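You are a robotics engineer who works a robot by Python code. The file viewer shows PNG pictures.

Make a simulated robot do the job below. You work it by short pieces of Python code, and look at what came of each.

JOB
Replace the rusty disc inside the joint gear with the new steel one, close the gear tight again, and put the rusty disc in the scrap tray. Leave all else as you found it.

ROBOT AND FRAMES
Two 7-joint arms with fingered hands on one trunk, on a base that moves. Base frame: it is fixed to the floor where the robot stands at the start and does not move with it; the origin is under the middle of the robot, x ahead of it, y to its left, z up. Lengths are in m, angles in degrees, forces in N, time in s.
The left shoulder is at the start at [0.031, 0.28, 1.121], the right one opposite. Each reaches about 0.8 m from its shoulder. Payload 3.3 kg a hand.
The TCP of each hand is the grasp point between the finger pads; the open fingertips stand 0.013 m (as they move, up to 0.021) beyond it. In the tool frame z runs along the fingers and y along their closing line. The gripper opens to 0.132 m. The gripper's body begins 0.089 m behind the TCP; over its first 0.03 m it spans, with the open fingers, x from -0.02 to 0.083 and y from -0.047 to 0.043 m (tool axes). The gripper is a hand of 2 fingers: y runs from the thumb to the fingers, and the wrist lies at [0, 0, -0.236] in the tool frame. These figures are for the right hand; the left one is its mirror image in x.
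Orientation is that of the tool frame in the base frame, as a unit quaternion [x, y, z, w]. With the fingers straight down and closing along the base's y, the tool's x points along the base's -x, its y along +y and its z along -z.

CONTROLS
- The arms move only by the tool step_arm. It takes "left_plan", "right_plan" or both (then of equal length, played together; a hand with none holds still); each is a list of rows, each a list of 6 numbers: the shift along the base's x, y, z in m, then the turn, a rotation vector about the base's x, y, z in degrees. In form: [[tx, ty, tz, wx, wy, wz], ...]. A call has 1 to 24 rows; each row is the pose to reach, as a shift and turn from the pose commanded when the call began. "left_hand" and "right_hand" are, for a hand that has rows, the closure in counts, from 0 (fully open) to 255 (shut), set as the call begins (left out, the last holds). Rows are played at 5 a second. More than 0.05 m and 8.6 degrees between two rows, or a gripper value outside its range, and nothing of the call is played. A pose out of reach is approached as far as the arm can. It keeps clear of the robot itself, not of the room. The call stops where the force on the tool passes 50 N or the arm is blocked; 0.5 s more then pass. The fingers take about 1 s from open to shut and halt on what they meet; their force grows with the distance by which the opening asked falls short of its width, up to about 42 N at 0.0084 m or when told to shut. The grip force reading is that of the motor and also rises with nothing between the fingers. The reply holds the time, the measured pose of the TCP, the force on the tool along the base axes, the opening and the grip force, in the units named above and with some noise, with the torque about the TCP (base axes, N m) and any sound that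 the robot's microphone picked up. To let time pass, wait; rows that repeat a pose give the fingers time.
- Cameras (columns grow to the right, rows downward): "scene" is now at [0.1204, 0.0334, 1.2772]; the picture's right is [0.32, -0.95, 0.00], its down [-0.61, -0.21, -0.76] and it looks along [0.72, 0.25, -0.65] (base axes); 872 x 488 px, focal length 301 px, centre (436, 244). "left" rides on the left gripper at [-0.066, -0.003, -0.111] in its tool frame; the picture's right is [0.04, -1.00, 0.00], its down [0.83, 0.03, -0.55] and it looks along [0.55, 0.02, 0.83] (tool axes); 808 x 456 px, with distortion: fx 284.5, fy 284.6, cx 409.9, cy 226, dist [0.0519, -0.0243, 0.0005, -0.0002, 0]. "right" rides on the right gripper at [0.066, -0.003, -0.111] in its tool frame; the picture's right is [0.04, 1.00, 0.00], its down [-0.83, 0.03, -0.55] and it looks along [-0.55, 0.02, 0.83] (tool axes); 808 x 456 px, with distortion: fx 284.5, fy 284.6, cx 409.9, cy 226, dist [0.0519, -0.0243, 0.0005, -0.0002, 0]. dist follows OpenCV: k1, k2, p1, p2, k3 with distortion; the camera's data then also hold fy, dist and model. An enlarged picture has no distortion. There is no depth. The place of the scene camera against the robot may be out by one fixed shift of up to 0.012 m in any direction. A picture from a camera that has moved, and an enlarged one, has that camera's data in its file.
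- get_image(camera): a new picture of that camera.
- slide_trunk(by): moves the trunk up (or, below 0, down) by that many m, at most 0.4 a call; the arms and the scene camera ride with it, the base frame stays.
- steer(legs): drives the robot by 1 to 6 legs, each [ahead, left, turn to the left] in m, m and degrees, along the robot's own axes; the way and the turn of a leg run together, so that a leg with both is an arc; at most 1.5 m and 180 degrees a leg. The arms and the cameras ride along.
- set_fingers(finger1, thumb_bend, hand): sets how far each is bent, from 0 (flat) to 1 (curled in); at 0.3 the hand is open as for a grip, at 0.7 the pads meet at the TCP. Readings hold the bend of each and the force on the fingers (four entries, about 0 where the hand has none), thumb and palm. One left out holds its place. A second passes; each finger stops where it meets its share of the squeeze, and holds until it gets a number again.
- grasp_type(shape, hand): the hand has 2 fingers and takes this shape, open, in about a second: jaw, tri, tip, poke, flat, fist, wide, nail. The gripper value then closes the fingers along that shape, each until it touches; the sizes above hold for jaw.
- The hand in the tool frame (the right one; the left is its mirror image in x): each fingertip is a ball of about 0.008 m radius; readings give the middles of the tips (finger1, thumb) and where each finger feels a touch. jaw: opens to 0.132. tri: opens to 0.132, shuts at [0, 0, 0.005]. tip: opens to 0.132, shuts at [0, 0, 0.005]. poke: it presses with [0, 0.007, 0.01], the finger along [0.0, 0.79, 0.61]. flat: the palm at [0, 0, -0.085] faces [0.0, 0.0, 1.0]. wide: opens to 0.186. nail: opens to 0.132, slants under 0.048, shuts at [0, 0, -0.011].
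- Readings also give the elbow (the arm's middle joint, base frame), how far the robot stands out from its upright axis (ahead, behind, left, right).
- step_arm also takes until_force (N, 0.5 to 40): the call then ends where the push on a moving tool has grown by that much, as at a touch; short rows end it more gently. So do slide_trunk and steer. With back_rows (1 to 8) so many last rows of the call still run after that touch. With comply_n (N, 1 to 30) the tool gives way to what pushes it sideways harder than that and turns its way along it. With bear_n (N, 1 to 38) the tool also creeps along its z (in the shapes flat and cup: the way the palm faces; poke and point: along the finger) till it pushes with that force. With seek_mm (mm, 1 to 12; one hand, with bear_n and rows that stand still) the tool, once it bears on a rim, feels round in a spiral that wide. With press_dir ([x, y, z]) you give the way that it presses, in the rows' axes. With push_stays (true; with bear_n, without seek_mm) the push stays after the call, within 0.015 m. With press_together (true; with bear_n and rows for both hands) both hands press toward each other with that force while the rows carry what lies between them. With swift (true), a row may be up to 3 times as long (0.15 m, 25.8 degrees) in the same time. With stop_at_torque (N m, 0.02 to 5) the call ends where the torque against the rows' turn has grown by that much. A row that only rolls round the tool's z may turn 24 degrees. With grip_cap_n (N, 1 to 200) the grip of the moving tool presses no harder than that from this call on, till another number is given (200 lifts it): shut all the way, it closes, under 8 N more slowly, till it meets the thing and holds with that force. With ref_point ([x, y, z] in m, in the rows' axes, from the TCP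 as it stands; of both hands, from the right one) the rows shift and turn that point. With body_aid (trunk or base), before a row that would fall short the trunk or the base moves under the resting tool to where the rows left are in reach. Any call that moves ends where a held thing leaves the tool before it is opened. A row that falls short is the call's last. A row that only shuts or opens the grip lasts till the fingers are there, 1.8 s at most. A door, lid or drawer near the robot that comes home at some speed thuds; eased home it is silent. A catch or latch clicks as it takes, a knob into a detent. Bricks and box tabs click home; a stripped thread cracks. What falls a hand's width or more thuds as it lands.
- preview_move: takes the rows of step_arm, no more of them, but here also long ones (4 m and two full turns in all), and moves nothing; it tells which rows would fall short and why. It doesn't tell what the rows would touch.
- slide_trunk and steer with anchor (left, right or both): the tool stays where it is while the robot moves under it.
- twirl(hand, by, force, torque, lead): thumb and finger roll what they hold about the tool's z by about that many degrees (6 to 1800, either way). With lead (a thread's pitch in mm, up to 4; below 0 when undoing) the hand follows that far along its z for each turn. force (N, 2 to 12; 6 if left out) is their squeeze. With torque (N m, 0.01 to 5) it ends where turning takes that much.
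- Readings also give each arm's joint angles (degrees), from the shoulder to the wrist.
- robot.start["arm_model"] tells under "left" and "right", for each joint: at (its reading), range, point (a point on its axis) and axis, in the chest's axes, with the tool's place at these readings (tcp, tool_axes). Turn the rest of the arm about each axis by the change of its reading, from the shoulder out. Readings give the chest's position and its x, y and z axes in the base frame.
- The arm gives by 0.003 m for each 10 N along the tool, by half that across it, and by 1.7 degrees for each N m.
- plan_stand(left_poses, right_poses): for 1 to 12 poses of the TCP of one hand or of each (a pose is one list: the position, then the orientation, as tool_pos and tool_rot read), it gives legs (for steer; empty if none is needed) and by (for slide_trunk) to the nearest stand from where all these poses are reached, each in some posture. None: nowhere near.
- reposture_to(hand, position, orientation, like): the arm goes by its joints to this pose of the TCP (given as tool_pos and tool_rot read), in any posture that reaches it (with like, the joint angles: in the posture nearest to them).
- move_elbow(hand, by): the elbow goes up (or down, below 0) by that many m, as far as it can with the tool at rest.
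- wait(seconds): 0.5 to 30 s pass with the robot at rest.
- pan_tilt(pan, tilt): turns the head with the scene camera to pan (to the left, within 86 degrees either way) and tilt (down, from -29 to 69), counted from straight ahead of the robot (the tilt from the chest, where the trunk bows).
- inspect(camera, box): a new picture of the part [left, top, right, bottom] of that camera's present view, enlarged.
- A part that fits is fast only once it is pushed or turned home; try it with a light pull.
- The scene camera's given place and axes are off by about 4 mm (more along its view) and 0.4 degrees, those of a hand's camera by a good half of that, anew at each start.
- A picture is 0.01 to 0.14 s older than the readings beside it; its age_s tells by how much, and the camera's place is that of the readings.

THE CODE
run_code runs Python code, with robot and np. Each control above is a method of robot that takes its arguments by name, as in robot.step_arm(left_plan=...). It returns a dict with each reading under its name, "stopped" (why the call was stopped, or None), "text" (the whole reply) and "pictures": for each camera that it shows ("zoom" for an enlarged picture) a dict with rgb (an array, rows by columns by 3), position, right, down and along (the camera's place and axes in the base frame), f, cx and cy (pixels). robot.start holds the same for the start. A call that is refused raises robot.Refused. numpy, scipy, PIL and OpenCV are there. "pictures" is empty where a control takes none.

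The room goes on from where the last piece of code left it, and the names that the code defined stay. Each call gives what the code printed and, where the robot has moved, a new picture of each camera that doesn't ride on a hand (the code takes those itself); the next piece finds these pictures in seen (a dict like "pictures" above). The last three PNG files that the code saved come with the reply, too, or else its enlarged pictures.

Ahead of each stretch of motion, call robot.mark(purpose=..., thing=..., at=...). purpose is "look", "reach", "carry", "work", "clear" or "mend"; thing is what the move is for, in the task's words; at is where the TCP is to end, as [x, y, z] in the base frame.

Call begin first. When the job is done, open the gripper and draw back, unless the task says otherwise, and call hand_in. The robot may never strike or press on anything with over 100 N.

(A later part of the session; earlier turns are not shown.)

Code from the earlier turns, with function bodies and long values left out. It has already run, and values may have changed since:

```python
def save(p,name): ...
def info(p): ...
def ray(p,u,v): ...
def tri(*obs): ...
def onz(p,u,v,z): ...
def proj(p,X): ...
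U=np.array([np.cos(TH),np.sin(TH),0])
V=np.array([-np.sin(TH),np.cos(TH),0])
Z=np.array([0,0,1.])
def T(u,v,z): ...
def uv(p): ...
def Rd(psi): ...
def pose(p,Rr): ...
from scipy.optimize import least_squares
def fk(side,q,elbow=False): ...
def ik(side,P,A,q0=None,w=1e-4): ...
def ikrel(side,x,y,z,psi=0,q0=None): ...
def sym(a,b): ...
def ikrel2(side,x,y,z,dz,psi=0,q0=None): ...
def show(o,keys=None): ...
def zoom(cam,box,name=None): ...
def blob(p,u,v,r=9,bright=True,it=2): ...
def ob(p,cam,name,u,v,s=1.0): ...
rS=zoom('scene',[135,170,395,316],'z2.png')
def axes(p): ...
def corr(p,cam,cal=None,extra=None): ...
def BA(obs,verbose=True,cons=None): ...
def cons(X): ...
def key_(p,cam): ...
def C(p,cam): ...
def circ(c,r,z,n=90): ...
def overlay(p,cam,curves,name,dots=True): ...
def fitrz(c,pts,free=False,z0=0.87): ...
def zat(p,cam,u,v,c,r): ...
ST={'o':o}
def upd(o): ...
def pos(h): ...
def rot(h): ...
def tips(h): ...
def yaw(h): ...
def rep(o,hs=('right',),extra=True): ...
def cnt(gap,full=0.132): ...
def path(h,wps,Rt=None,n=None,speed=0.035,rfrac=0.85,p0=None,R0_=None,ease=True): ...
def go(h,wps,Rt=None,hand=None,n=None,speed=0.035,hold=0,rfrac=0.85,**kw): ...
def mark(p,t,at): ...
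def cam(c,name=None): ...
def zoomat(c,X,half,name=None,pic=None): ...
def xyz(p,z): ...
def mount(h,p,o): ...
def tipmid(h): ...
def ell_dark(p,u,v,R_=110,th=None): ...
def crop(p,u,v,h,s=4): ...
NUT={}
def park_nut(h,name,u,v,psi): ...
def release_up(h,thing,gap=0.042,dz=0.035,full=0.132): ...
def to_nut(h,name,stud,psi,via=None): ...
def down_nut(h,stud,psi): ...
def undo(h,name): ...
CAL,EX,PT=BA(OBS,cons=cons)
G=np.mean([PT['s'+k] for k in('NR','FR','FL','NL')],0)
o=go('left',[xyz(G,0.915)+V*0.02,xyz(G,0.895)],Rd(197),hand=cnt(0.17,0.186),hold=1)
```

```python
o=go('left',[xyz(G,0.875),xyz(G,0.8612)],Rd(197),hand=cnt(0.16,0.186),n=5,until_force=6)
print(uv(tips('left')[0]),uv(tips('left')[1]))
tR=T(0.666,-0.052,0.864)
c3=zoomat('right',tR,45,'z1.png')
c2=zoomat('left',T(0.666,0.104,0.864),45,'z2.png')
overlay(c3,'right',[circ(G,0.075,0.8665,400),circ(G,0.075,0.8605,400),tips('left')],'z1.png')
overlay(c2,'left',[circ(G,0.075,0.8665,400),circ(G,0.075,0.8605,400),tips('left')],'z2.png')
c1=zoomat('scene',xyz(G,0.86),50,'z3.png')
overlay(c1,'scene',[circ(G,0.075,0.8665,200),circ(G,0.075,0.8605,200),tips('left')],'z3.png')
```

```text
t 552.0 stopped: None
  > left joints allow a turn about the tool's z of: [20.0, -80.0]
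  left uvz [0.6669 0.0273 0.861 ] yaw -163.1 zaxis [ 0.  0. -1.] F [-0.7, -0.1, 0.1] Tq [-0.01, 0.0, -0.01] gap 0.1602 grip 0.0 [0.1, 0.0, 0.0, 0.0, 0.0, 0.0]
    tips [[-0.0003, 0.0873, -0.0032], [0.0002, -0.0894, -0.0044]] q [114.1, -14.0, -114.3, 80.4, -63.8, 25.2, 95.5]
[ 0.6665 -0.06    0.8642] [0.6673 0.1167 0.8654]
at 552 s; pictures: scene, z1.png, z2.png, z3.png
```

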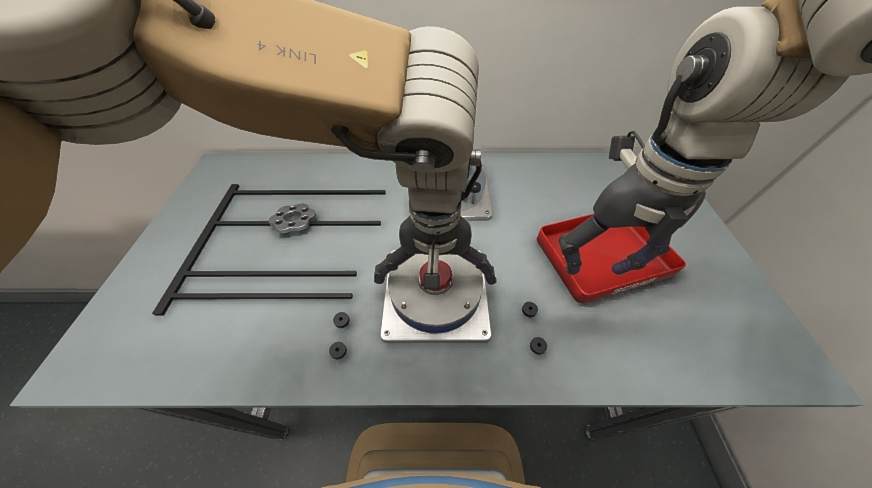

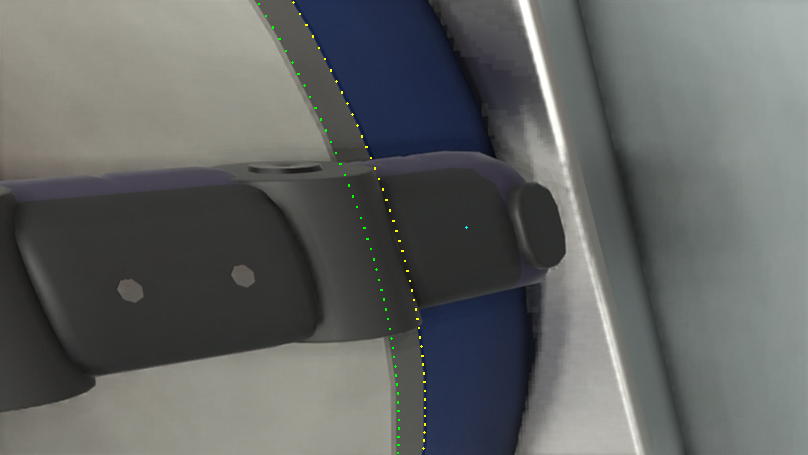

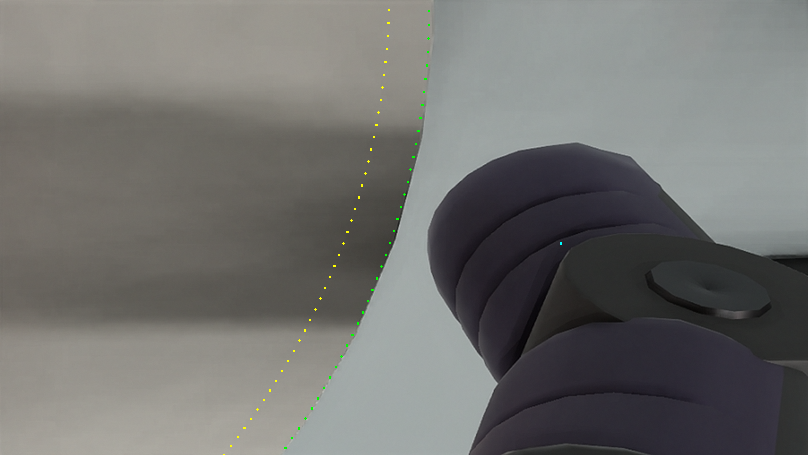

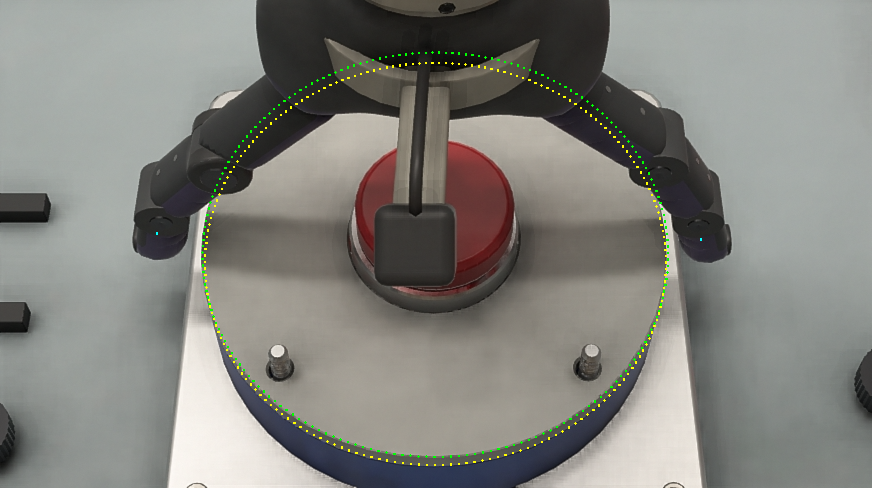

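```python
d=Z*0.0040-V*0.0015-U*0.0004
rep(robot.step_arm(left_plan=[list(d*0.6)+[0,0,0],list(d)+[0,0,0]]),('left',))
o=rep(robot.step_arm(left_plan=[[0]*6]*2,left_hand=255,grip_cap_n=30),('left',))
print(uv(tips('left')[0]),uv(tips('left')[1]))
print([uv(pos('left')+rot('left').apply(t)) for t in o['left_touch']])
```

```text
t 552.7 stopped: None
  > left joints allow a turn about the tool's z of: [10.0, -80.0]
  left uvz [0.6656 0.0256 0.8655] yaw -163.1 zaxis [ 0.  0. -1.] F [0.6, 1.0, 0.4] Tq [0.02, 0.0, 0.0] gap 0.1602 grip 0.0 [0.1, 0.0, 0.0, 0.0, 0.1, 0.0]
    tips [[-0.0003, 0.0873, -0.0032], [0.0002, -0.0894, -0.0044]] q [114.6, -14.2, -113.9, 80.2, -64.2, 25.7, 95.5]
t 554.4 stopped: None
  > left_mean force: [0.2, -0.62, 2.06]
  > left_touch: [[-0.0001, 0.0721, 0.0012], [0.0002, -0.0768, 0.0016]]
  > right_mean force: [0.06, 0.1, 0.01]
  > left joints allow a turn about the tool's z of: [10.0, -80.0]
  left uvz [0.6665 0.0244 0.867 ] yaw -163.6 zaxis [ 0.001  0.006 -1.   ] F [0.2, -1.6, 7.5] Tq [0.26, 0.06, -0.21] gap 0.1295 grip 29.6 [29.1, 0.1, 0.0, 0.0, 27.0, 0.0]
    tips [[0.0, 0.0737, 0.0047], [-0.0005, -0.0786, 0.0016]] q [114.9, -14.6, -114.0, 79.7, -64.3, 26.3, 95.0]
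[ 0.6657 -0.0493  0.8619] [0.6667 0.103  0.8659]
[array([ 0.6657, -0.0477,  0.8654]), array([0.6674, 0.1012, 0.8659])]
at 554 s; pictures: scene
```

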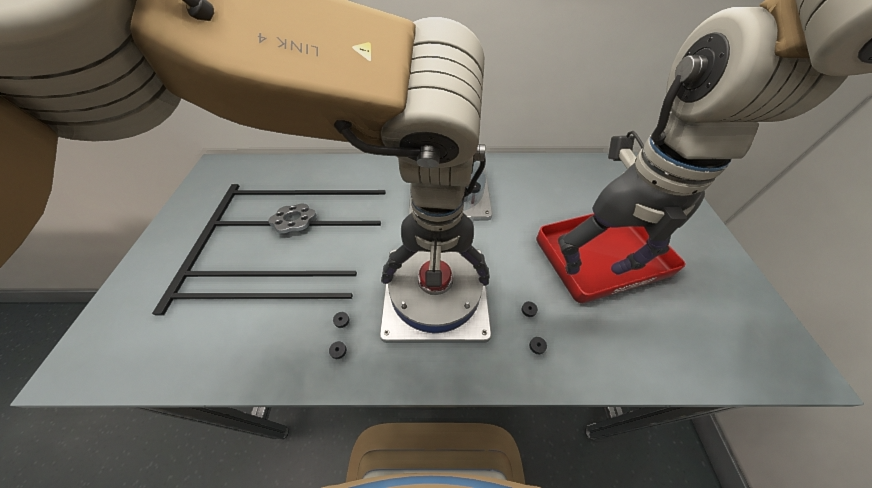

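```python
COVER={'grip':pos('left').copy(),'rot':rot('left')}
cs=T(0.681,0.285,0.834)
mark('carry','cover of the joint gear',cs)
rows=[[0,0,z,0,0,0] for z in (0.002,0.005,0.009,0.014,0.02,0.027,0.035,0.042,0.042,0.042)]
o=rep(robot.step_arm(left_plan=rows,until_force=22),('left',))
c2=cam('left','z2.png')
c3=zoomat('right',xyz(G,0.88),110,'z3.png')
c1=zoomat('scene',xyz(G,0.88),60,'z1.png')
```

```text
t 555.7 stopped: stopped in row 4 (left hand): the force on the tool changed by as much as was asked; the commanded pose now lies on the row's line, as far along as the tool got
  > left_touch: [[0.0004, 0.0694, 0.0043], [-0.0013, -0.0779, 0.0112]]
  > left joints allow a turn about the tool's z of: [30.0, -80.0]
  > stopped in row 4 (left hand): the force on the tool changed by as much as was asked; the commanded pose now lies on the row's line, as far along as the tool got
  left uvz [0.6658 0.0221 0.8742] yaw -164.0 zaxis [ 0.005  0.021 -1.   ] F [3.1, -7.2, 9.0] Tq [0.73, 0.2, -0.22] gap 0.1279 grip 30.0 [29.3, 0.0, 0.1, 0.0, 31.3, 0.0]
    tips [[-0.0003, 0.0696, 0.006], [0.0001, -0.073, 0.0051]] q [116.0, -15.7, -113.9, 79.0, -65.2, 27.4, 94.6]
at 556 s; pictures: scene, z2.png, z3.png, z1.png
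```

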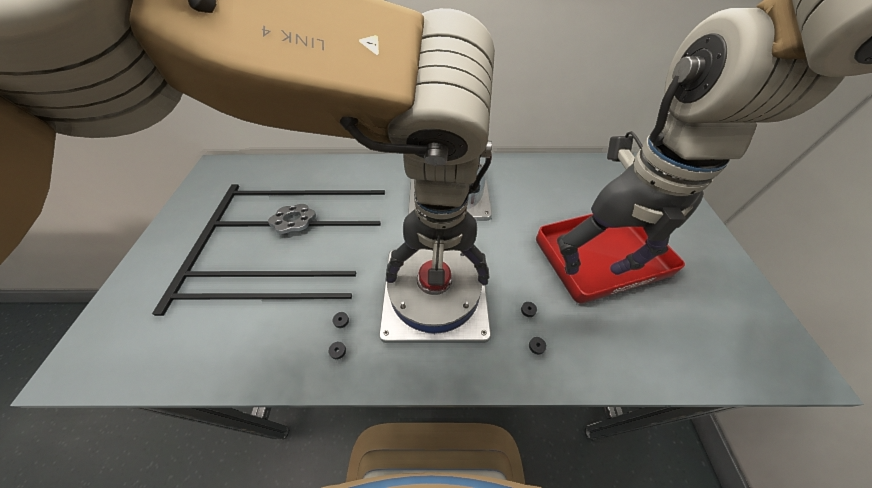

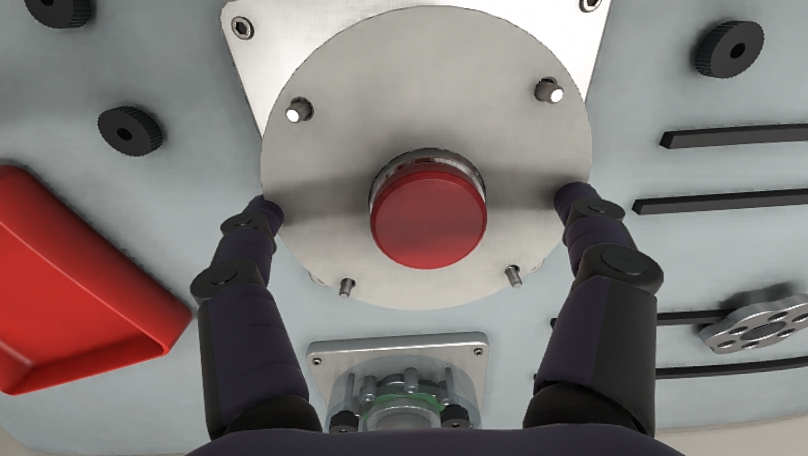

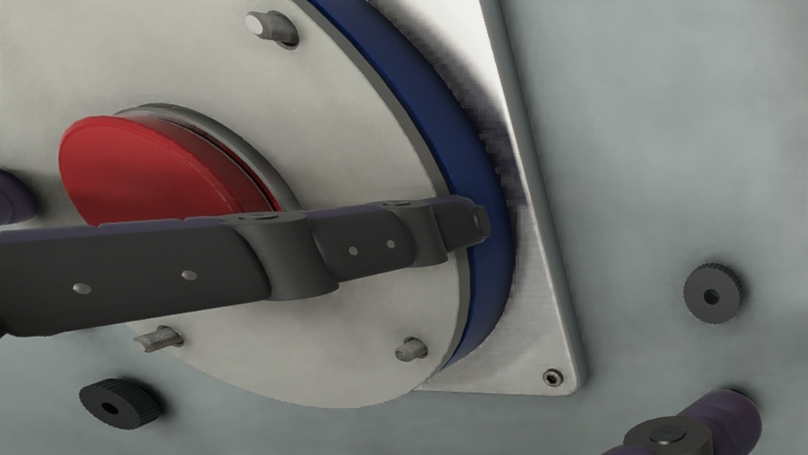

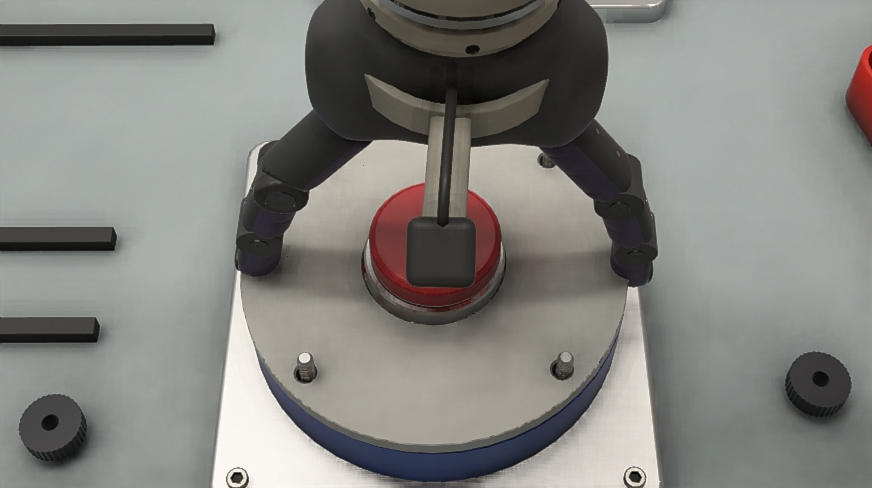

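```python
mark('mend','cover of the joint gear: grip the rim lower',xyz(G,0.862))
o=rep(robot.step_arm(left_plan=[[0,0,-0.001,0,0,0],[0,0,-0.003,0,0,0],[0,0,-0.005,0,0,0]],left_hand=cnt(0.16,0.186)),('left',))
o=go('left',[xyz(G,0.8615)],Rd(197),n=3,until_force=6)
print(uv(tips('left')[0]),uv(tips('left')[1]))
c3=zoomat('right',xyz(G,0.865),110,'z3.png')
overlay(c3,'right',[circ(G,0.075,0.8665,300),circ(G,0.075,0.8605,300),tips('left')],'z3.png')
```

```text
t 556.8 stopped: None
  > left joints allow a turn about the tool's z of: [20.0, -80.0]
  left uvz [0.666 0.025 0.867] yaw -163.3 zaxis [ 0.001  0.006 -1.   ] F [-0.1, 0.1, 0.1] Tq [0.0, -0.02, 0.01] gap 0.1611 grip 0.0 [0.1, 0.0, 0.0, 0.0, 0.0, 0.0]
    tips [[-0.0002, 0.0895, -0.0051], [0.0005, -0.0923, -0.0068]] q [114.7, -14.7, -113.8, 80.0, -64.5, 25.8, 95.4]
t 557.7 stopped: None
  > left joints allow a turn about the tool's z of: [30.0, -80.0]
  left uvz [0.666  0.0255 0.8615] yaw -162.8 zaxis [ 0.003 -0.007 -1.   ] F [0.3, 1.2, 1.1] Tq [0.01, 0.0, -0.02] gap 0.1599 grip 0.0 [0.0, 0.0, 0.0, 0.0, 0.1, 0.1]
    tips [[0.0, 0.0872, -0.0044], [-0.0002, -0.0884, -0.0038]] q [113.7, -13.8, -113.9, 80.7, -63.9, 24.5, 95.9]
[ 0.6663 -0.0617  0.8665] [0.6654 0.1139 0.8647]
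at 558 s; pictures: scene, z3.png
```

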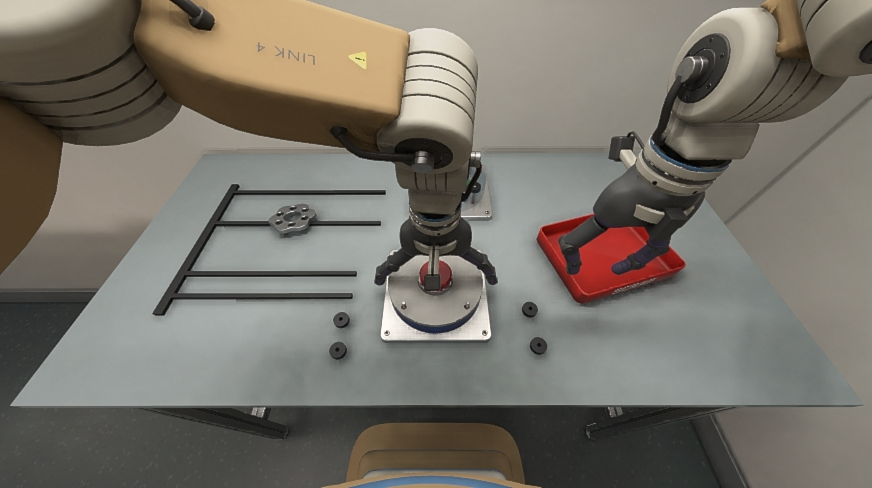

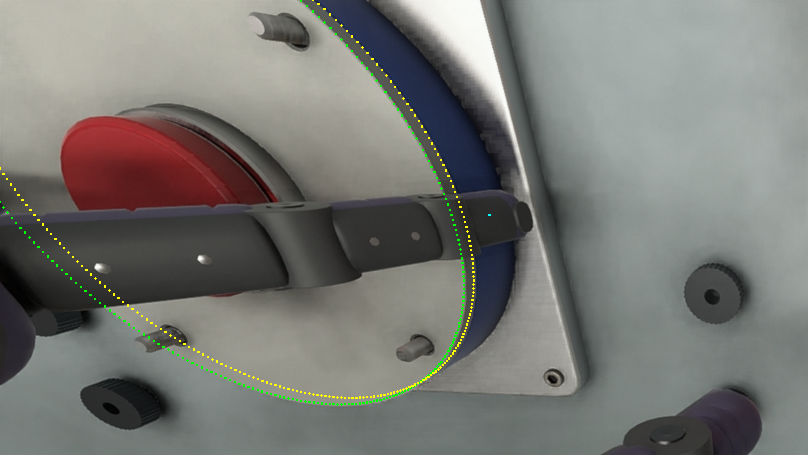

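```python
o=rep(robot.step_arm(left_plan=[[0]*6]*2,left_hand=255,grip_cap_n=18),('left',))
print(uv(tips('left')[0]),uv(tips('left')[1]))
print([uv(pos('left')+rot('left').apply(t)) for t in o['left_touch']])
```

```text
t 559.4 stopped: None
  > left_mean force: [1.45, 0.59, 0.77]
  > left_touch: [[0.0, 0.0753, -0.0023], [0.0002, -0.0742, -0.0037]]
  > right_mean force: [0.06, -0.04, -0.12]
  > left joints allow a turn about the tool's z of: [30.0, -80.0]
  left uvz [0.6693 0.0266 0.8616] yaw -162.5 zaxis [ 0.008 -0.013 -1.   ] F [4.0, 2.8, 4.9] Tq [-0.32, 0.01, -0.01] gap 0.1388 grip 17.4 [20.0, 0.0, 0.0, 0.1, 16.7, 0.0]
    tips [[0.0004, 0.0773, 0.0024], [-0.0004, -0.0774, 0.0021]] q [113.8, -13.1, -113.6, 81.2, -63.7, 23.8, 96.2]
[ 0.6704 -0.0507  0.8602] [0.6683 0.1039 0.8585]
[array([ 0.6699, -0.0487,  0.8649]), array([0.6689, 0.1008, 0.8643])]
at 559 s; pictures: scene
```

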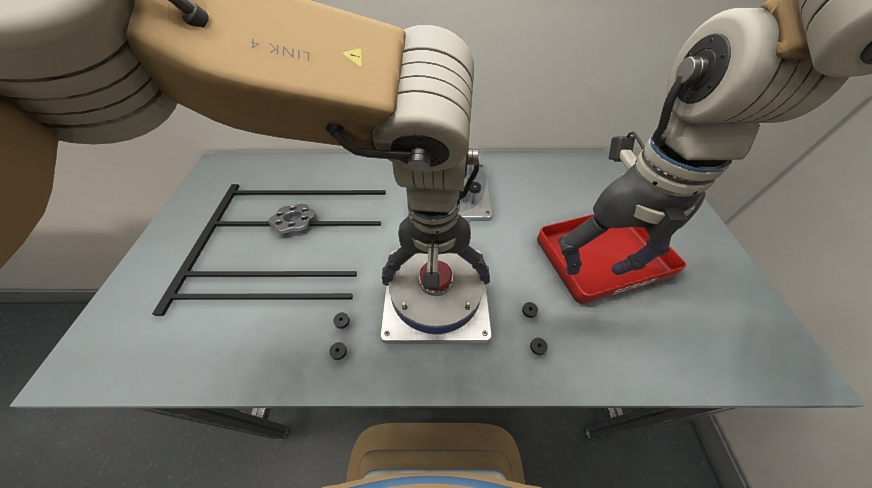

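```python
COVER={'grip':pos('left').copy(),'rot':rot('left')}
mark('carry','cover of the joint gear',cs)
rows=[list(-U*0.001*min(1,z/0.003)+Z*z)+[0,0,0] for z in (0.0015,0.003,0.005,0.008,0.011)]
o=rep(robot.step_arm(left_plan=rows,until_force=22),('left',))
print([uv(pos('left')+rot('left').apply(t)) for t in o.get('left_touch',[])])
c3=zoomat('right',xyz(G,0.87),110,'z3.png')
c1=zoomat('scene',xyz(G,0.87),55,'z1.png')
```

```text
t 561.7 stopped: stopped in row 5 (left hand): the force on the tool passed its limit at 76 N (the readings are from after the stop); the commanded pose is now the measured one
  > left_touch: [[-0.0007, 0.0302, 0.011], [-0.0016, -0.0526, 0.0152]]
  > left joints allow a turn about the tool's z of: [50.0, -80.0]
  > stops so far: 1, the hardest at 76 N
  > stopped in row 5 (left hand): the force on the tool passed its limit at 76 N (the readings are from after the stop); the commanded pose is now the measured one
  left uvz [0.6696 0.0285 0.8816] yaw -162.5 zaxis [ 0.009 -0.009 -1.   ] F [1.0, -1.5, 12.5] Tq [0.45, 0.18, 0.03] gap 0.0655 grip 17.6 [6.1, 0.1, 0.1, 0.0, 9.8, 0.0]
    tips [[0.0003, 0.033, 0.0067], [0.0001, -0.0476, 0.0067]] q [116.2, -12.8, -112.3, 81.0, -65.4, 26.3, 95.6]
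[array([ 0.6692, -0.0018,  0.8709]), array([0.6677, 0.0809, 0.8659])]
at 562 s; hardest force stop 76 N; pictures: scene, z3.png, z1.png
```

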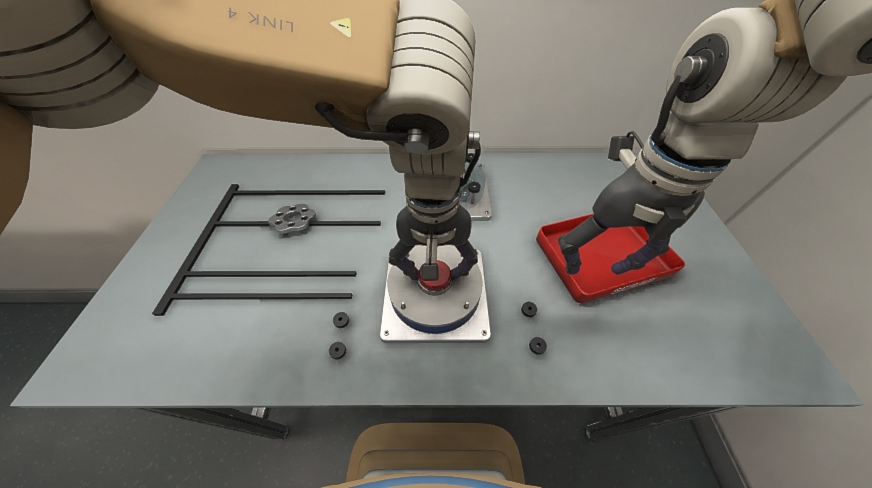

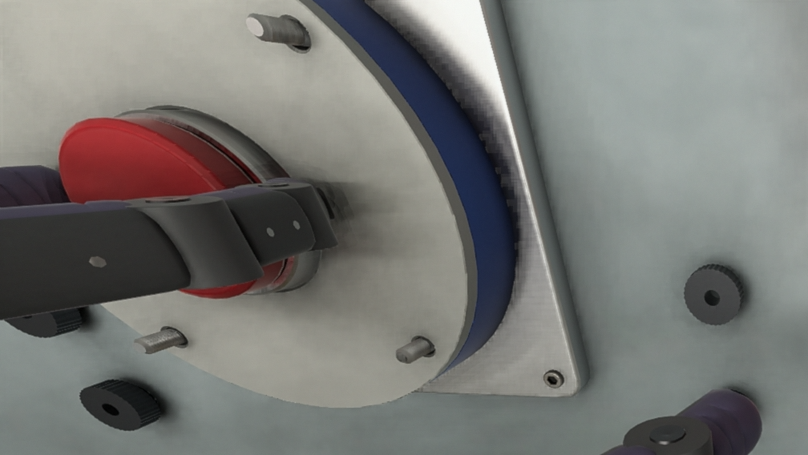

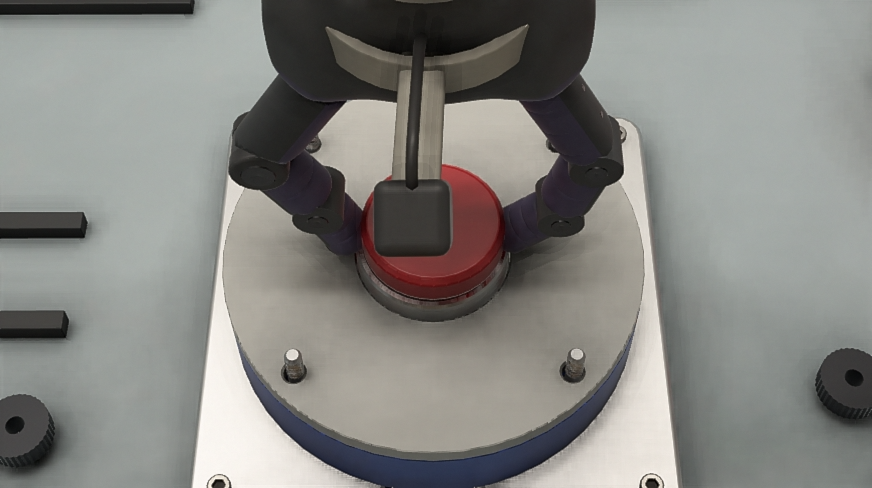

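```python
c3=zoomat('right',xyz(G,0.872),38,'z1.png')
c2=zoomat('left',xyz(G,0.872)-U*0.015,55,'z2.png')
M=np.mean([PT['m'+k] for k in('NR','FR','FL','NL')],0)
c1=zoomat('left',xyz(M,0.855),42,'z3.png')
```

```text
at 562 s; pictures: z1.png, z2.png, z3.png
```

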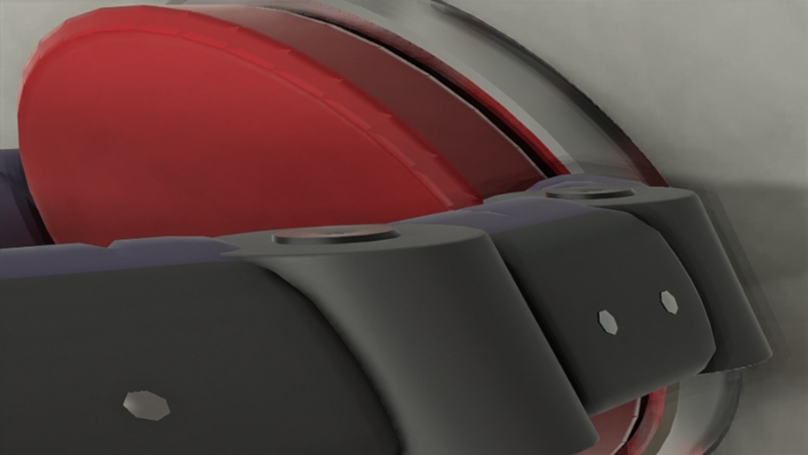

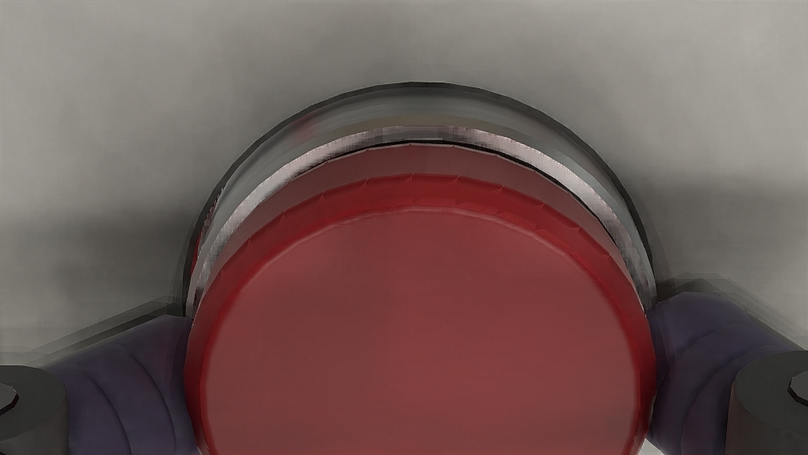

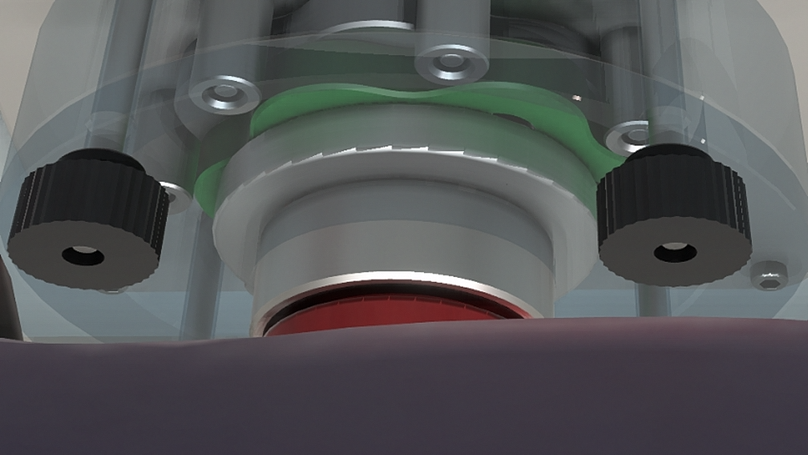

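```python
mark('mend','red knob of the joint gear',xyz(G,0.8872))
d=xyz(G,0.8875)-pos('left')
rows=[list(Z*0.004)+[0,0,0],list(d*0.7+Z*0.002)+[0,0,0],list(d)+[0,0,0],list(d)+[0,0,0]]
rv=(Rd(197)*rot('left').inv()).as_rotvec(degrees=True)
for r_ in rows[1:]: r_[3:]=list(rv)
o=rep(robot.step_arm(left_plan=rows,left_hand=cnt(0.074,0.186)),('left',))
print(uv(tips('left')[0]),uv(tips('left')[1]))
c2=zoomat('left',xyz(G,0.88),110,'z2.png')
overlay(c2,'left',[circ(G,0.025,0.886,120),circ(G,0.028,0.8665,120),tips('left')],'z2.png')
c3=zoomat('right',xyz(G,0.872),60,'z1.png')
overlay(c3,'right',[circ(G,0.025,0.886,120),circ(G,0.025,0.875,120),circ(G,0.028,0.8665,120),tips('left')],'z1.png')
```

```text
t 563.2 stopped: None
  > left joints allow a turn about the tool's z of: [40.0, -80.0]
  > stops so far: 1, the hardest at 76 N
  left uvz [0.6636 0.0252 0.8845] yaw -163.1 zaxis [-0.001 -0.006 -1.   ] F [-0.5, 0.6, -0.1] Tq [0.0, 0.01, -0.01] gap 0.073 grip 0.1 [0.0, 0.0, 0.0, 0.0, 0.0, 0.0]
    tips [[-0.0001, 0.0443, 0.0047], [0.0001, -0.0466, 0.0043]] q [116.6, -13.1, -111.6, 81.3, -65.8, 27.0, 95.5]
[ 0.6634 -0.0191  0.8801] [0.6637 0.0718 0.8799]
at 563 s; pictures: scene, z2.png, z1.png
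```

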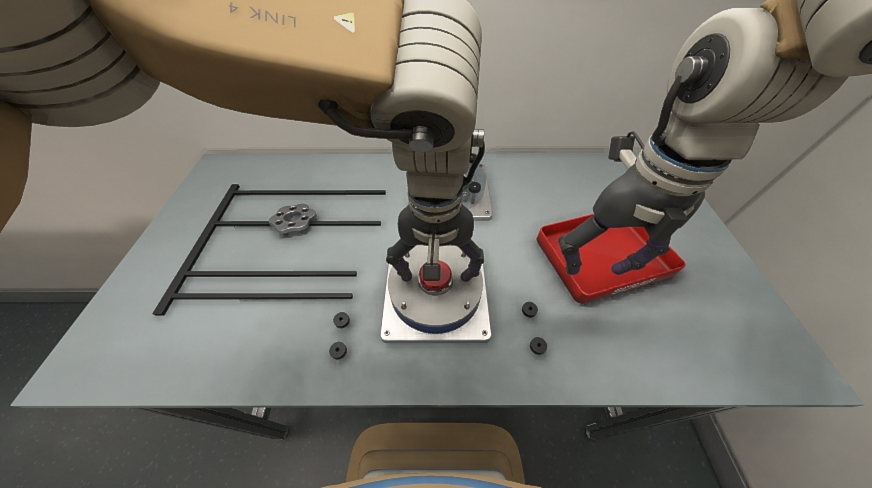

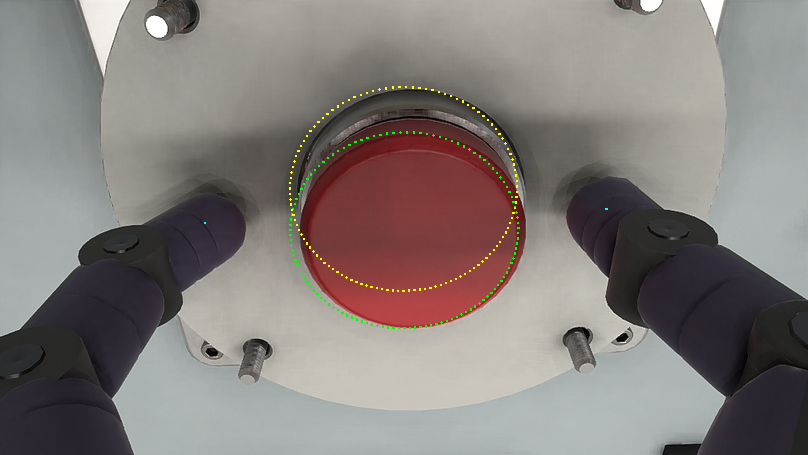

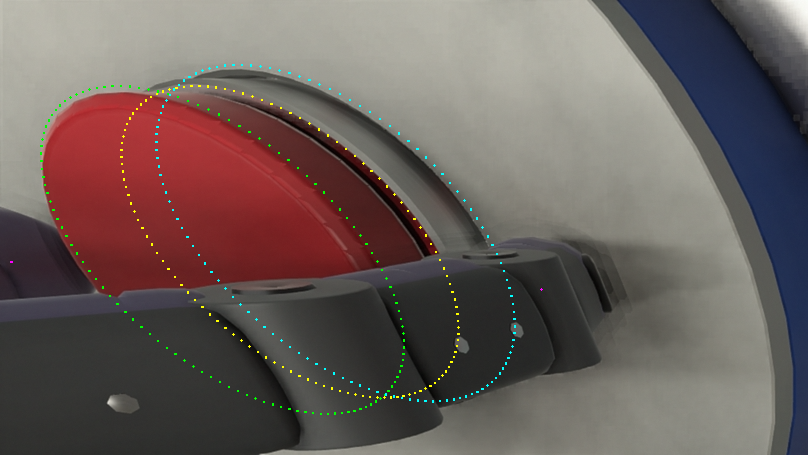

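```python
def pose_off(p,cam_,pts):
    """shift (base frame) to add to the read pose so that the known points fit"""
    q=C(p,cam_)
    def f(x):
        return np.r_[np.concatenate([proj(q,PT[n]-x)-np.array(uv_) for n,uv_ in pts.items()]),x/0.003]
    s=least_squares(f,np.zeros(3),x_scale=1e-3);return s.x,np.abs(s.fun[:-3]).max()
c2=zoomat('left',xyz(G,0.88),135,'z2.png')
q=C(c2,'left')
pts={}
for n in('sNR','sNL','sFR','sFL'):
    u,v=proj(q,PT[n]);print(n,u,v)
    pts[n]=blob(c2,u,v,10)
print(pts)
overlay(c2,'left',[np.array([PT[n] for n in pts])],'z2.png')
```

```text
sNR 195.10593754964202 59.33467462604645
sNL 602.5463247390929 36.18202136206054
sFR 271.71289057115376 350.37347245494914
sFL 550.79186804491 341.44353807067995
{'sNR': (np.float64(200.28280542986425), np.float64(62.282805429864254)), 'sNL': (np.float64(606.2808764940239), np.float64(40.5398406374502)), 'sFR': (np.float64(270.8984674329502), np.float64(354.2739463601533)), 'sFL': (np.float64(552.164), np.float64(346.716))}
at 563 s; pictures: z2.png
```

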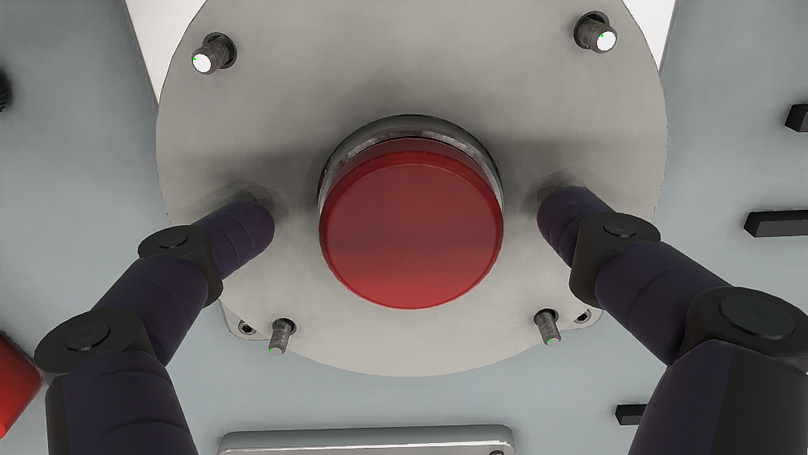

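```python
mark('reach','red knob of the joint gear',xyz(G,0.8857))
d=U*0.0032+V*0.001+Z*0.001
rep(robot.step_arm(left_plan=[list(d*0.6)+[0,0,0],list(d)+[0,0,0]],left_hand=cnt(0.062,0.186)),('left',))
o=rep(robot.step_arm(left_plan=[[0]*6]*2,left_hand=255,grip_cap_n=20),('left',))
def touches(h): return [uv(pos(h)+rot(h).apply(t)) for t in ST['o'].get(h+'_touch',[])]
print(touches('left'))
KNOB={'grip':pos('left').copy(),'rot':rot('left')}
k0=zoomat('right',xyz(G,0.872),100,'z1.png')
```

```text
t 564.1 stopped: None
  > left joints allow a turn about the tool's z of: [40.0, -80.0]
  > stops so far: 1, the hardest at 76 N
  left uvz [0.6679 0.0256 0.8854] yaw -163.1 zaxis [-0.001 -0.006 -1.   ] F [0.6, 0.0, 0.4] Tq [-0.03, -0.01, -0.01] gap 0.0548 grip 0.1 [0.0, 0.0, 0.0, 0.0, 0.0, 0.0]
    tips [[-0.0001, 0.0335, 0.0052], [-0.0003, -0.0365, 0.005]] q [116.6, -13.2, -112.1, 80.3, -65.8, 27.5, 94.6]
t 565.6 stopped: None
  > left_mean force: [0.08, 0.41, -0.07]
  > left_touch: [[-0.0012, 0.0242, 0.0052], [-0.0009, -0.0252, 0.0035]]
  > right_mean force: [0.12, -0.05, 0.06]
  > left joints allow a turn about the tool's z of: [40.0, -80.0]
  > stops so far: 1, the hardest at 76 N
  left uvz [0.6681 0.0257 0.8851] yaw -163.3 zaxis [-0.001 -0.006 -1.   ] F [1.1, 1.4, -0.1] Tq [-0.02, 0.02, 0.05] gap 0.0413 grip 20.7 [17.4, 0.0, 0.0, 0.1, 17.8, 0.1]
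    tips [[0.0001, 0.0263, 0.0044], [-0.0005, -0.0288, 0.004]] q [116.6, -13.2, -112.1, 80.3, -65.8, 27.4, 94.6]
[array([0.6668, 0.0015, 0.88  ]), array([0.6673, 0.0509, 0.8815])]
at 566 s; pictures: scene, z1.png
```

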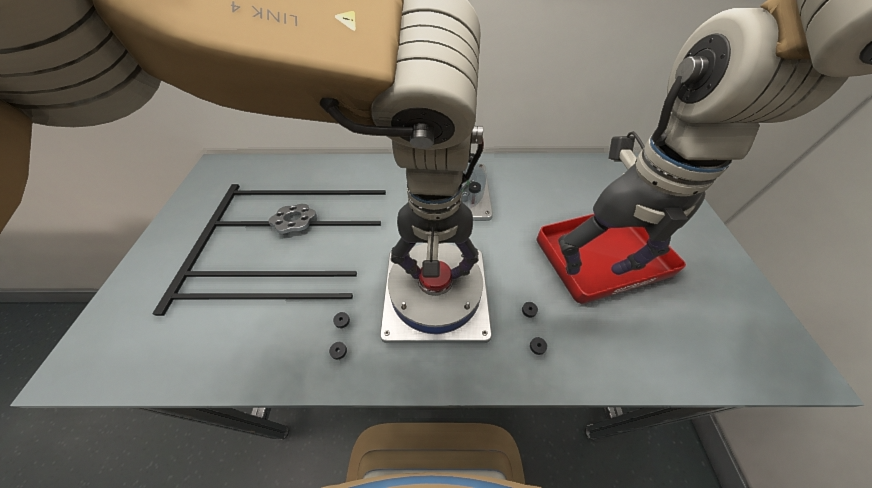

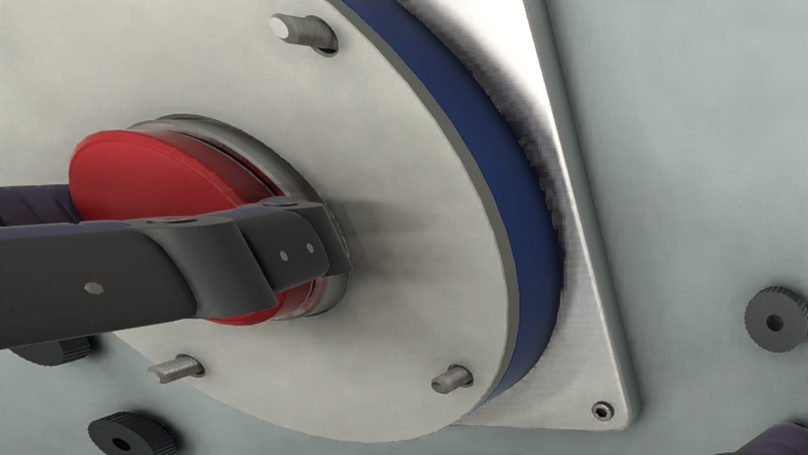

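```python
mark('work','red knob of the joint gear: lift',pos('left')+Z*0.006)
rows=[[0,0,z,0,0,0] for z in (0.0015,0.003,0.0045,0.006,0.006,0.006)]
o=rep(robot.step_arm(left_plan=rows,until_force=10),('left',))
print(touches('left'))
k1=zoomat('right',xyz(G,0.872),100,'z1.png')
c1=zoomat('scene',xyz(G,0.87),45,'z2.png')
```

```text
t 567.0 stopped: None
  > left_mean force: [0.07, 0.22, -0.44]
  > left_touch: [[-0.0003, 0.0244, 0.0041], [0.0012, -0.0253, 0.0038]]
  > right_mean force: [-0.15, -0.3, 0.48]
  > left joints allow a turn about the tool's z of: [30.0, -80.0]
  > heard: pop
  > stops so far: 1, the hardest at 76 N
  left uvz [0.6684 0.0261 0.8912] yaw -163.2 zaxis [-0.001 -0.006 -1.   ] F [0.4, 0.7, -0.3] Tq [0.01, 0.0, -0.01] gap 0.0391 grip 19.7 [16.5, 0.0, 0.0, 0.0, 16.5, 0.0]
    tips [[-0.0001, 0.0255, 0.0041], [-0.0005, -0.0261, 0.0041]] q [117.4, -13.2, -111.6, 80.0, -66.3, 28.3, 94.3]
[array([0.668 , 0.0017, 0.8872]), array([0.6697, 0.0514, 0.8872])]
at 567 s; pictures: scene, z1.png, z2.png
```

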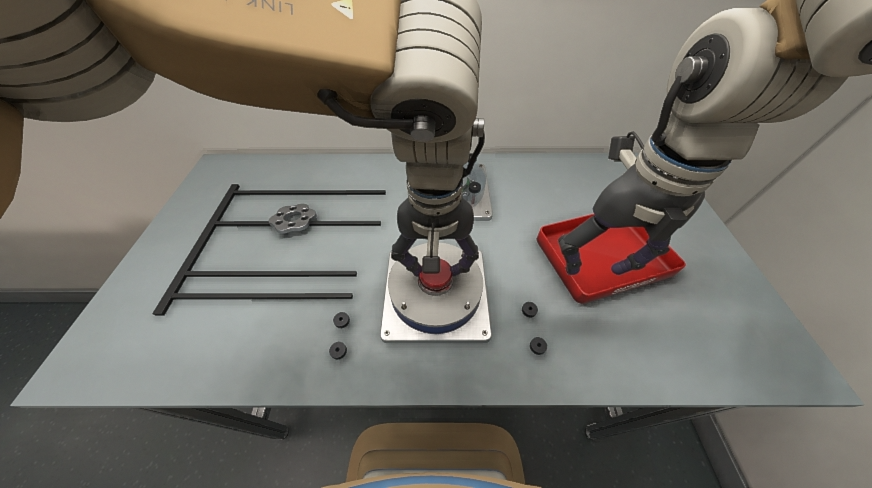

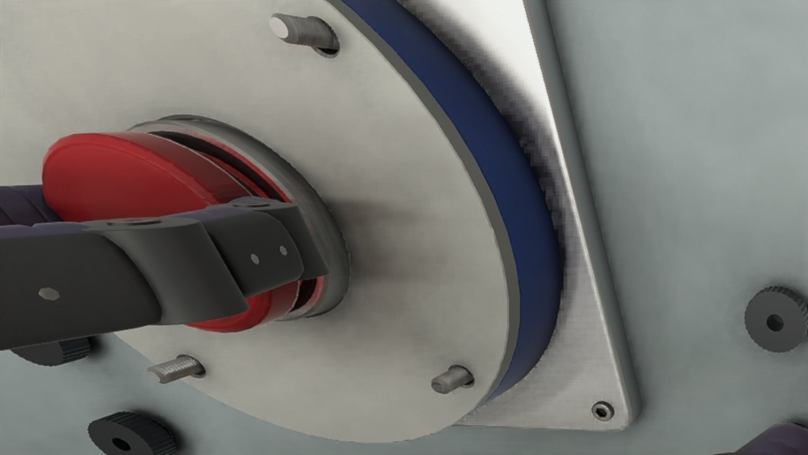

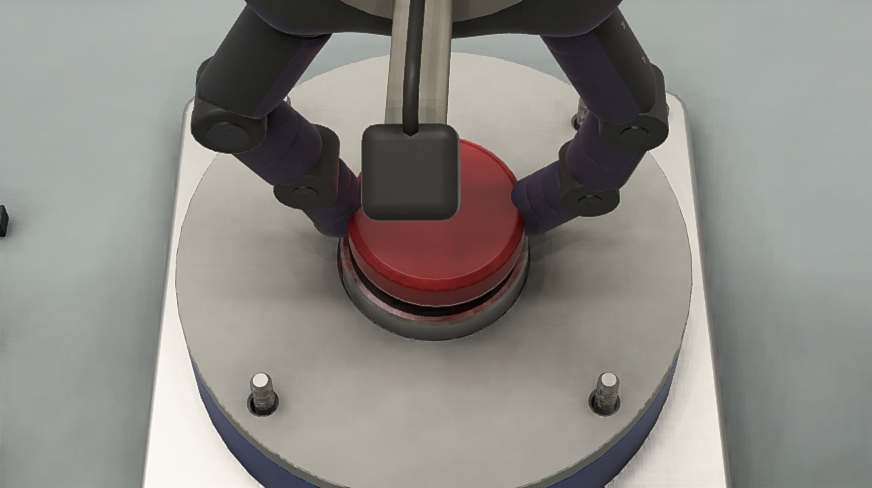

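```python
capspot=T(0.59,0.255,0.835)
mark('carry','red cap of the joint gear',capspot)
rows=[[0,0,z,0,0,0] for z in (0.004,0.010,0.018,0.027,0.034)]
o=rep(robot.step_arm(left_plan=rows,until_force=8),('left',))
k1=zoomat('right',xyz(G,0.89),100,'z1.png')
c1=zoomat('scene',xyz(G,0.88),40,'z2.png')
c2=zoomat('left',xyz(G,0.88),100,'z3.png')
```

```text
t 568.8 stopped: None
  > left_touch: [[0.0001, 0.0247, 0.0037], [0.0, -0.0251, 0.0039]]
  > left joints allow a turn about the tool's z of: [30.0, -80.0]
  > stops so far: 1, the hardest at 76 N
  left uvz [0.668  0.0259 0.9247] yaw -163.2 zaxis [ 0.001 -0.006 -1.   ] F [0.2, 0.0, 0.6] Tq [0.02, -0.01, 0.04] gap 0.0391 grip 20.0 [16.4, 0.0, 0.1, 0.1, 16.4, 0.0]
    tips [[-0.0001, 0.0255, 0.0041], [-0.0005, -0.0261, 0.0041]] q [121.5, -12.6, -109.4, 79.4, -68.9, 32.3, 93.0]
at 569 s; pictures: scene, z1.png, z2.png, z3.png
```

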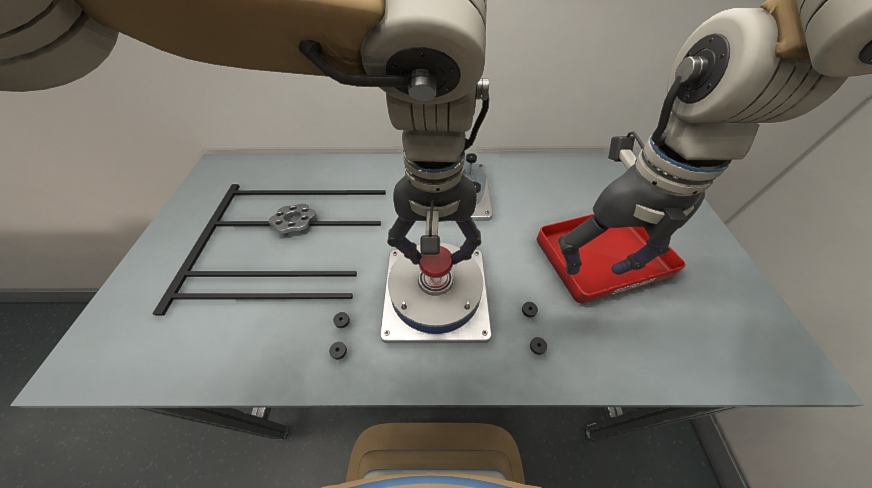

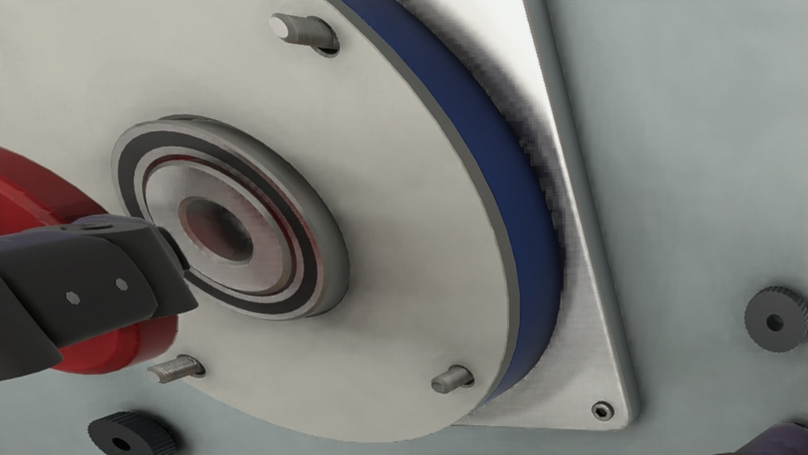

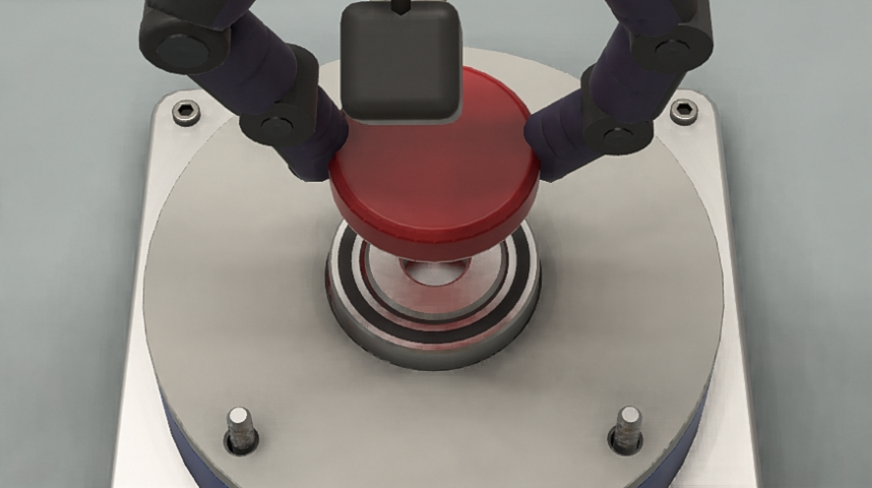

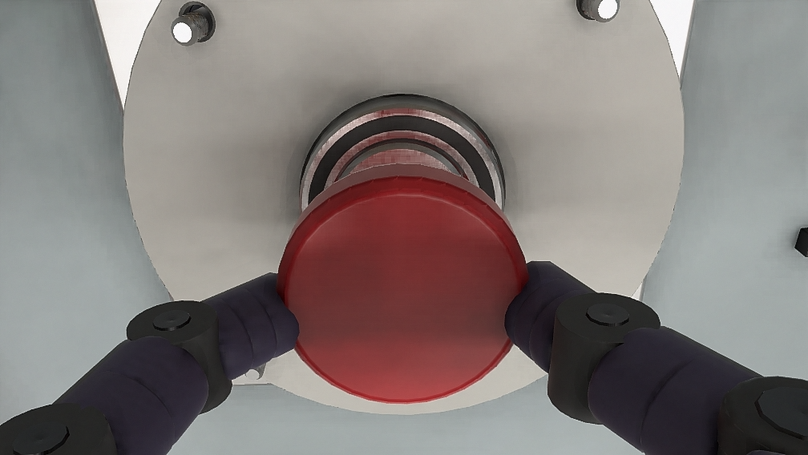

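```python
q=C(rS,'scene')
for p_ in [(110,401),(400,401),(723,401),(155,324),(400,324),(738,324),(258,154),(822,153.5),(322,50),(838,50)]: print(p_,uv(onz(q,*p_,0.8284)))
print('bearing top',fitrz(G,[(c1,'scene',[(330,270),(538,270),(434,351)]),(k1,'right',[(111,165),(325,262),(275,319)]),(c2,'left',[(403,109)])],free=True))
print('hub top',fitrz(G,[(c1,'scene',[(365,262),(503,262),(434,314)]),(k1,'right',[(146,195),(281,262),(180,164)])],free=True))
print('bore',fitrz(G,[(c1,'scene',[(399,260),(470,260),(434,287)]),(k1,'right',[(179,213),(254,243),(196,197),(237,262)])],free=True))
k2=zoomat('right',pos('left')-Z*0.015,70,'z1.png')
```

```text
(110, 401) [0.6573 0.4617 0.8284]
(400, 401) [0.6582 0.3219 0.8284]
(723, 401) [0.6592 0.166  0.8284]
(155, 324) [0.7016 0.4632 0.8284]
(400, 324) [0.7024 0.3384 0.8284]
(738, 324) [0.7035 0.1663 0.8284]
(258, 154) [0.8193 0.4649 0.8284]
(822, 153.5) [0.822  0.1375 0.8284]
(322, 50) [0.9092 0.4657 0.8284]
(838, 50) [0.9115 0.1379 0.8284]
bearing top (array([ 0.0266,  0.8739, -0.0008,  0.0002]), np.float64(0.00016833872750115705))
hub top (array([ 0.0171,  0.8765, -0.0014,  0.0001]), np.float64(0.0006018263320559172))
bore (array([ 0.0091,  0.8759, -0.0012,  0.    ]), np.float64(0.00034406878005223754))
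at 569 s; pictures: z1.png
```

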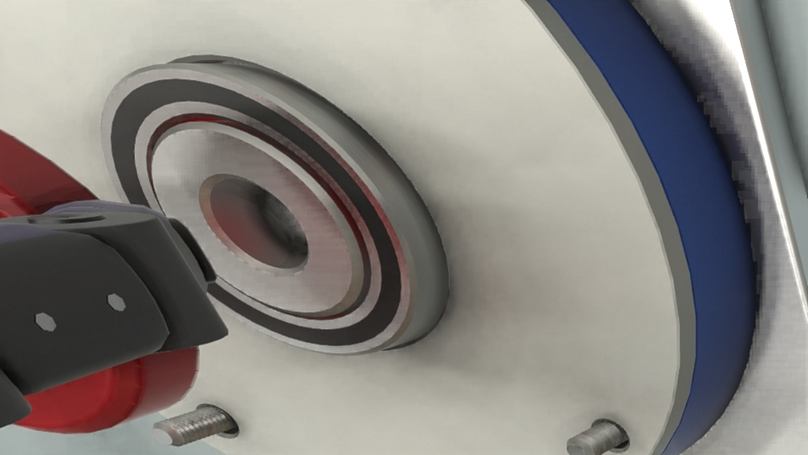

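```python
capspot=T(0.6806,0.415,0.8385)
mark('carry','red cap of the joint gear',capspot)
o=go('left',[T(0.672,0.15,0.925),T(0.679,0.36,0.895),xyz(capspot,0.862)],Rd(197),speed=0.04,hold=1)
c2=zoomat('left',pos('left')-Z*0.02,100,'z3.png')
c1=zoomat('scene',pos('left')-Z*0.02,35,'z2.png')
```

```text
t 572.8 stopped: None
  > left_touch: [[0.0, 0.0235, 0.0035], [0.0, -0.0249, 0.0041]]
  > left joints allow a turn about the tool's z of: [220.0, -120.0]
  > stops so far: 1, the hardest at 76 N
  left uvz [0.6801 0.4168 0.862 ] yaw -162.8 zaxis [-0.003 -0.004 -1.   ] F [0.7, -0.1, -0.2] Tq [0.01, -0.02, 0.0] gap 0.0392 grip 20.1 [16.3, 0.0, 0.0, 0.0, 16.3, 0.0]
    tips [[-0.0001, 0.0255, 0.0041], [-0.0005, -0.0261, 0.0041]] q [124.5, 49.5, -132.2, 104.7, -68.6, 15.5, 50.6]
at 573 s; pictures: scene, z3.png, z2.png
```

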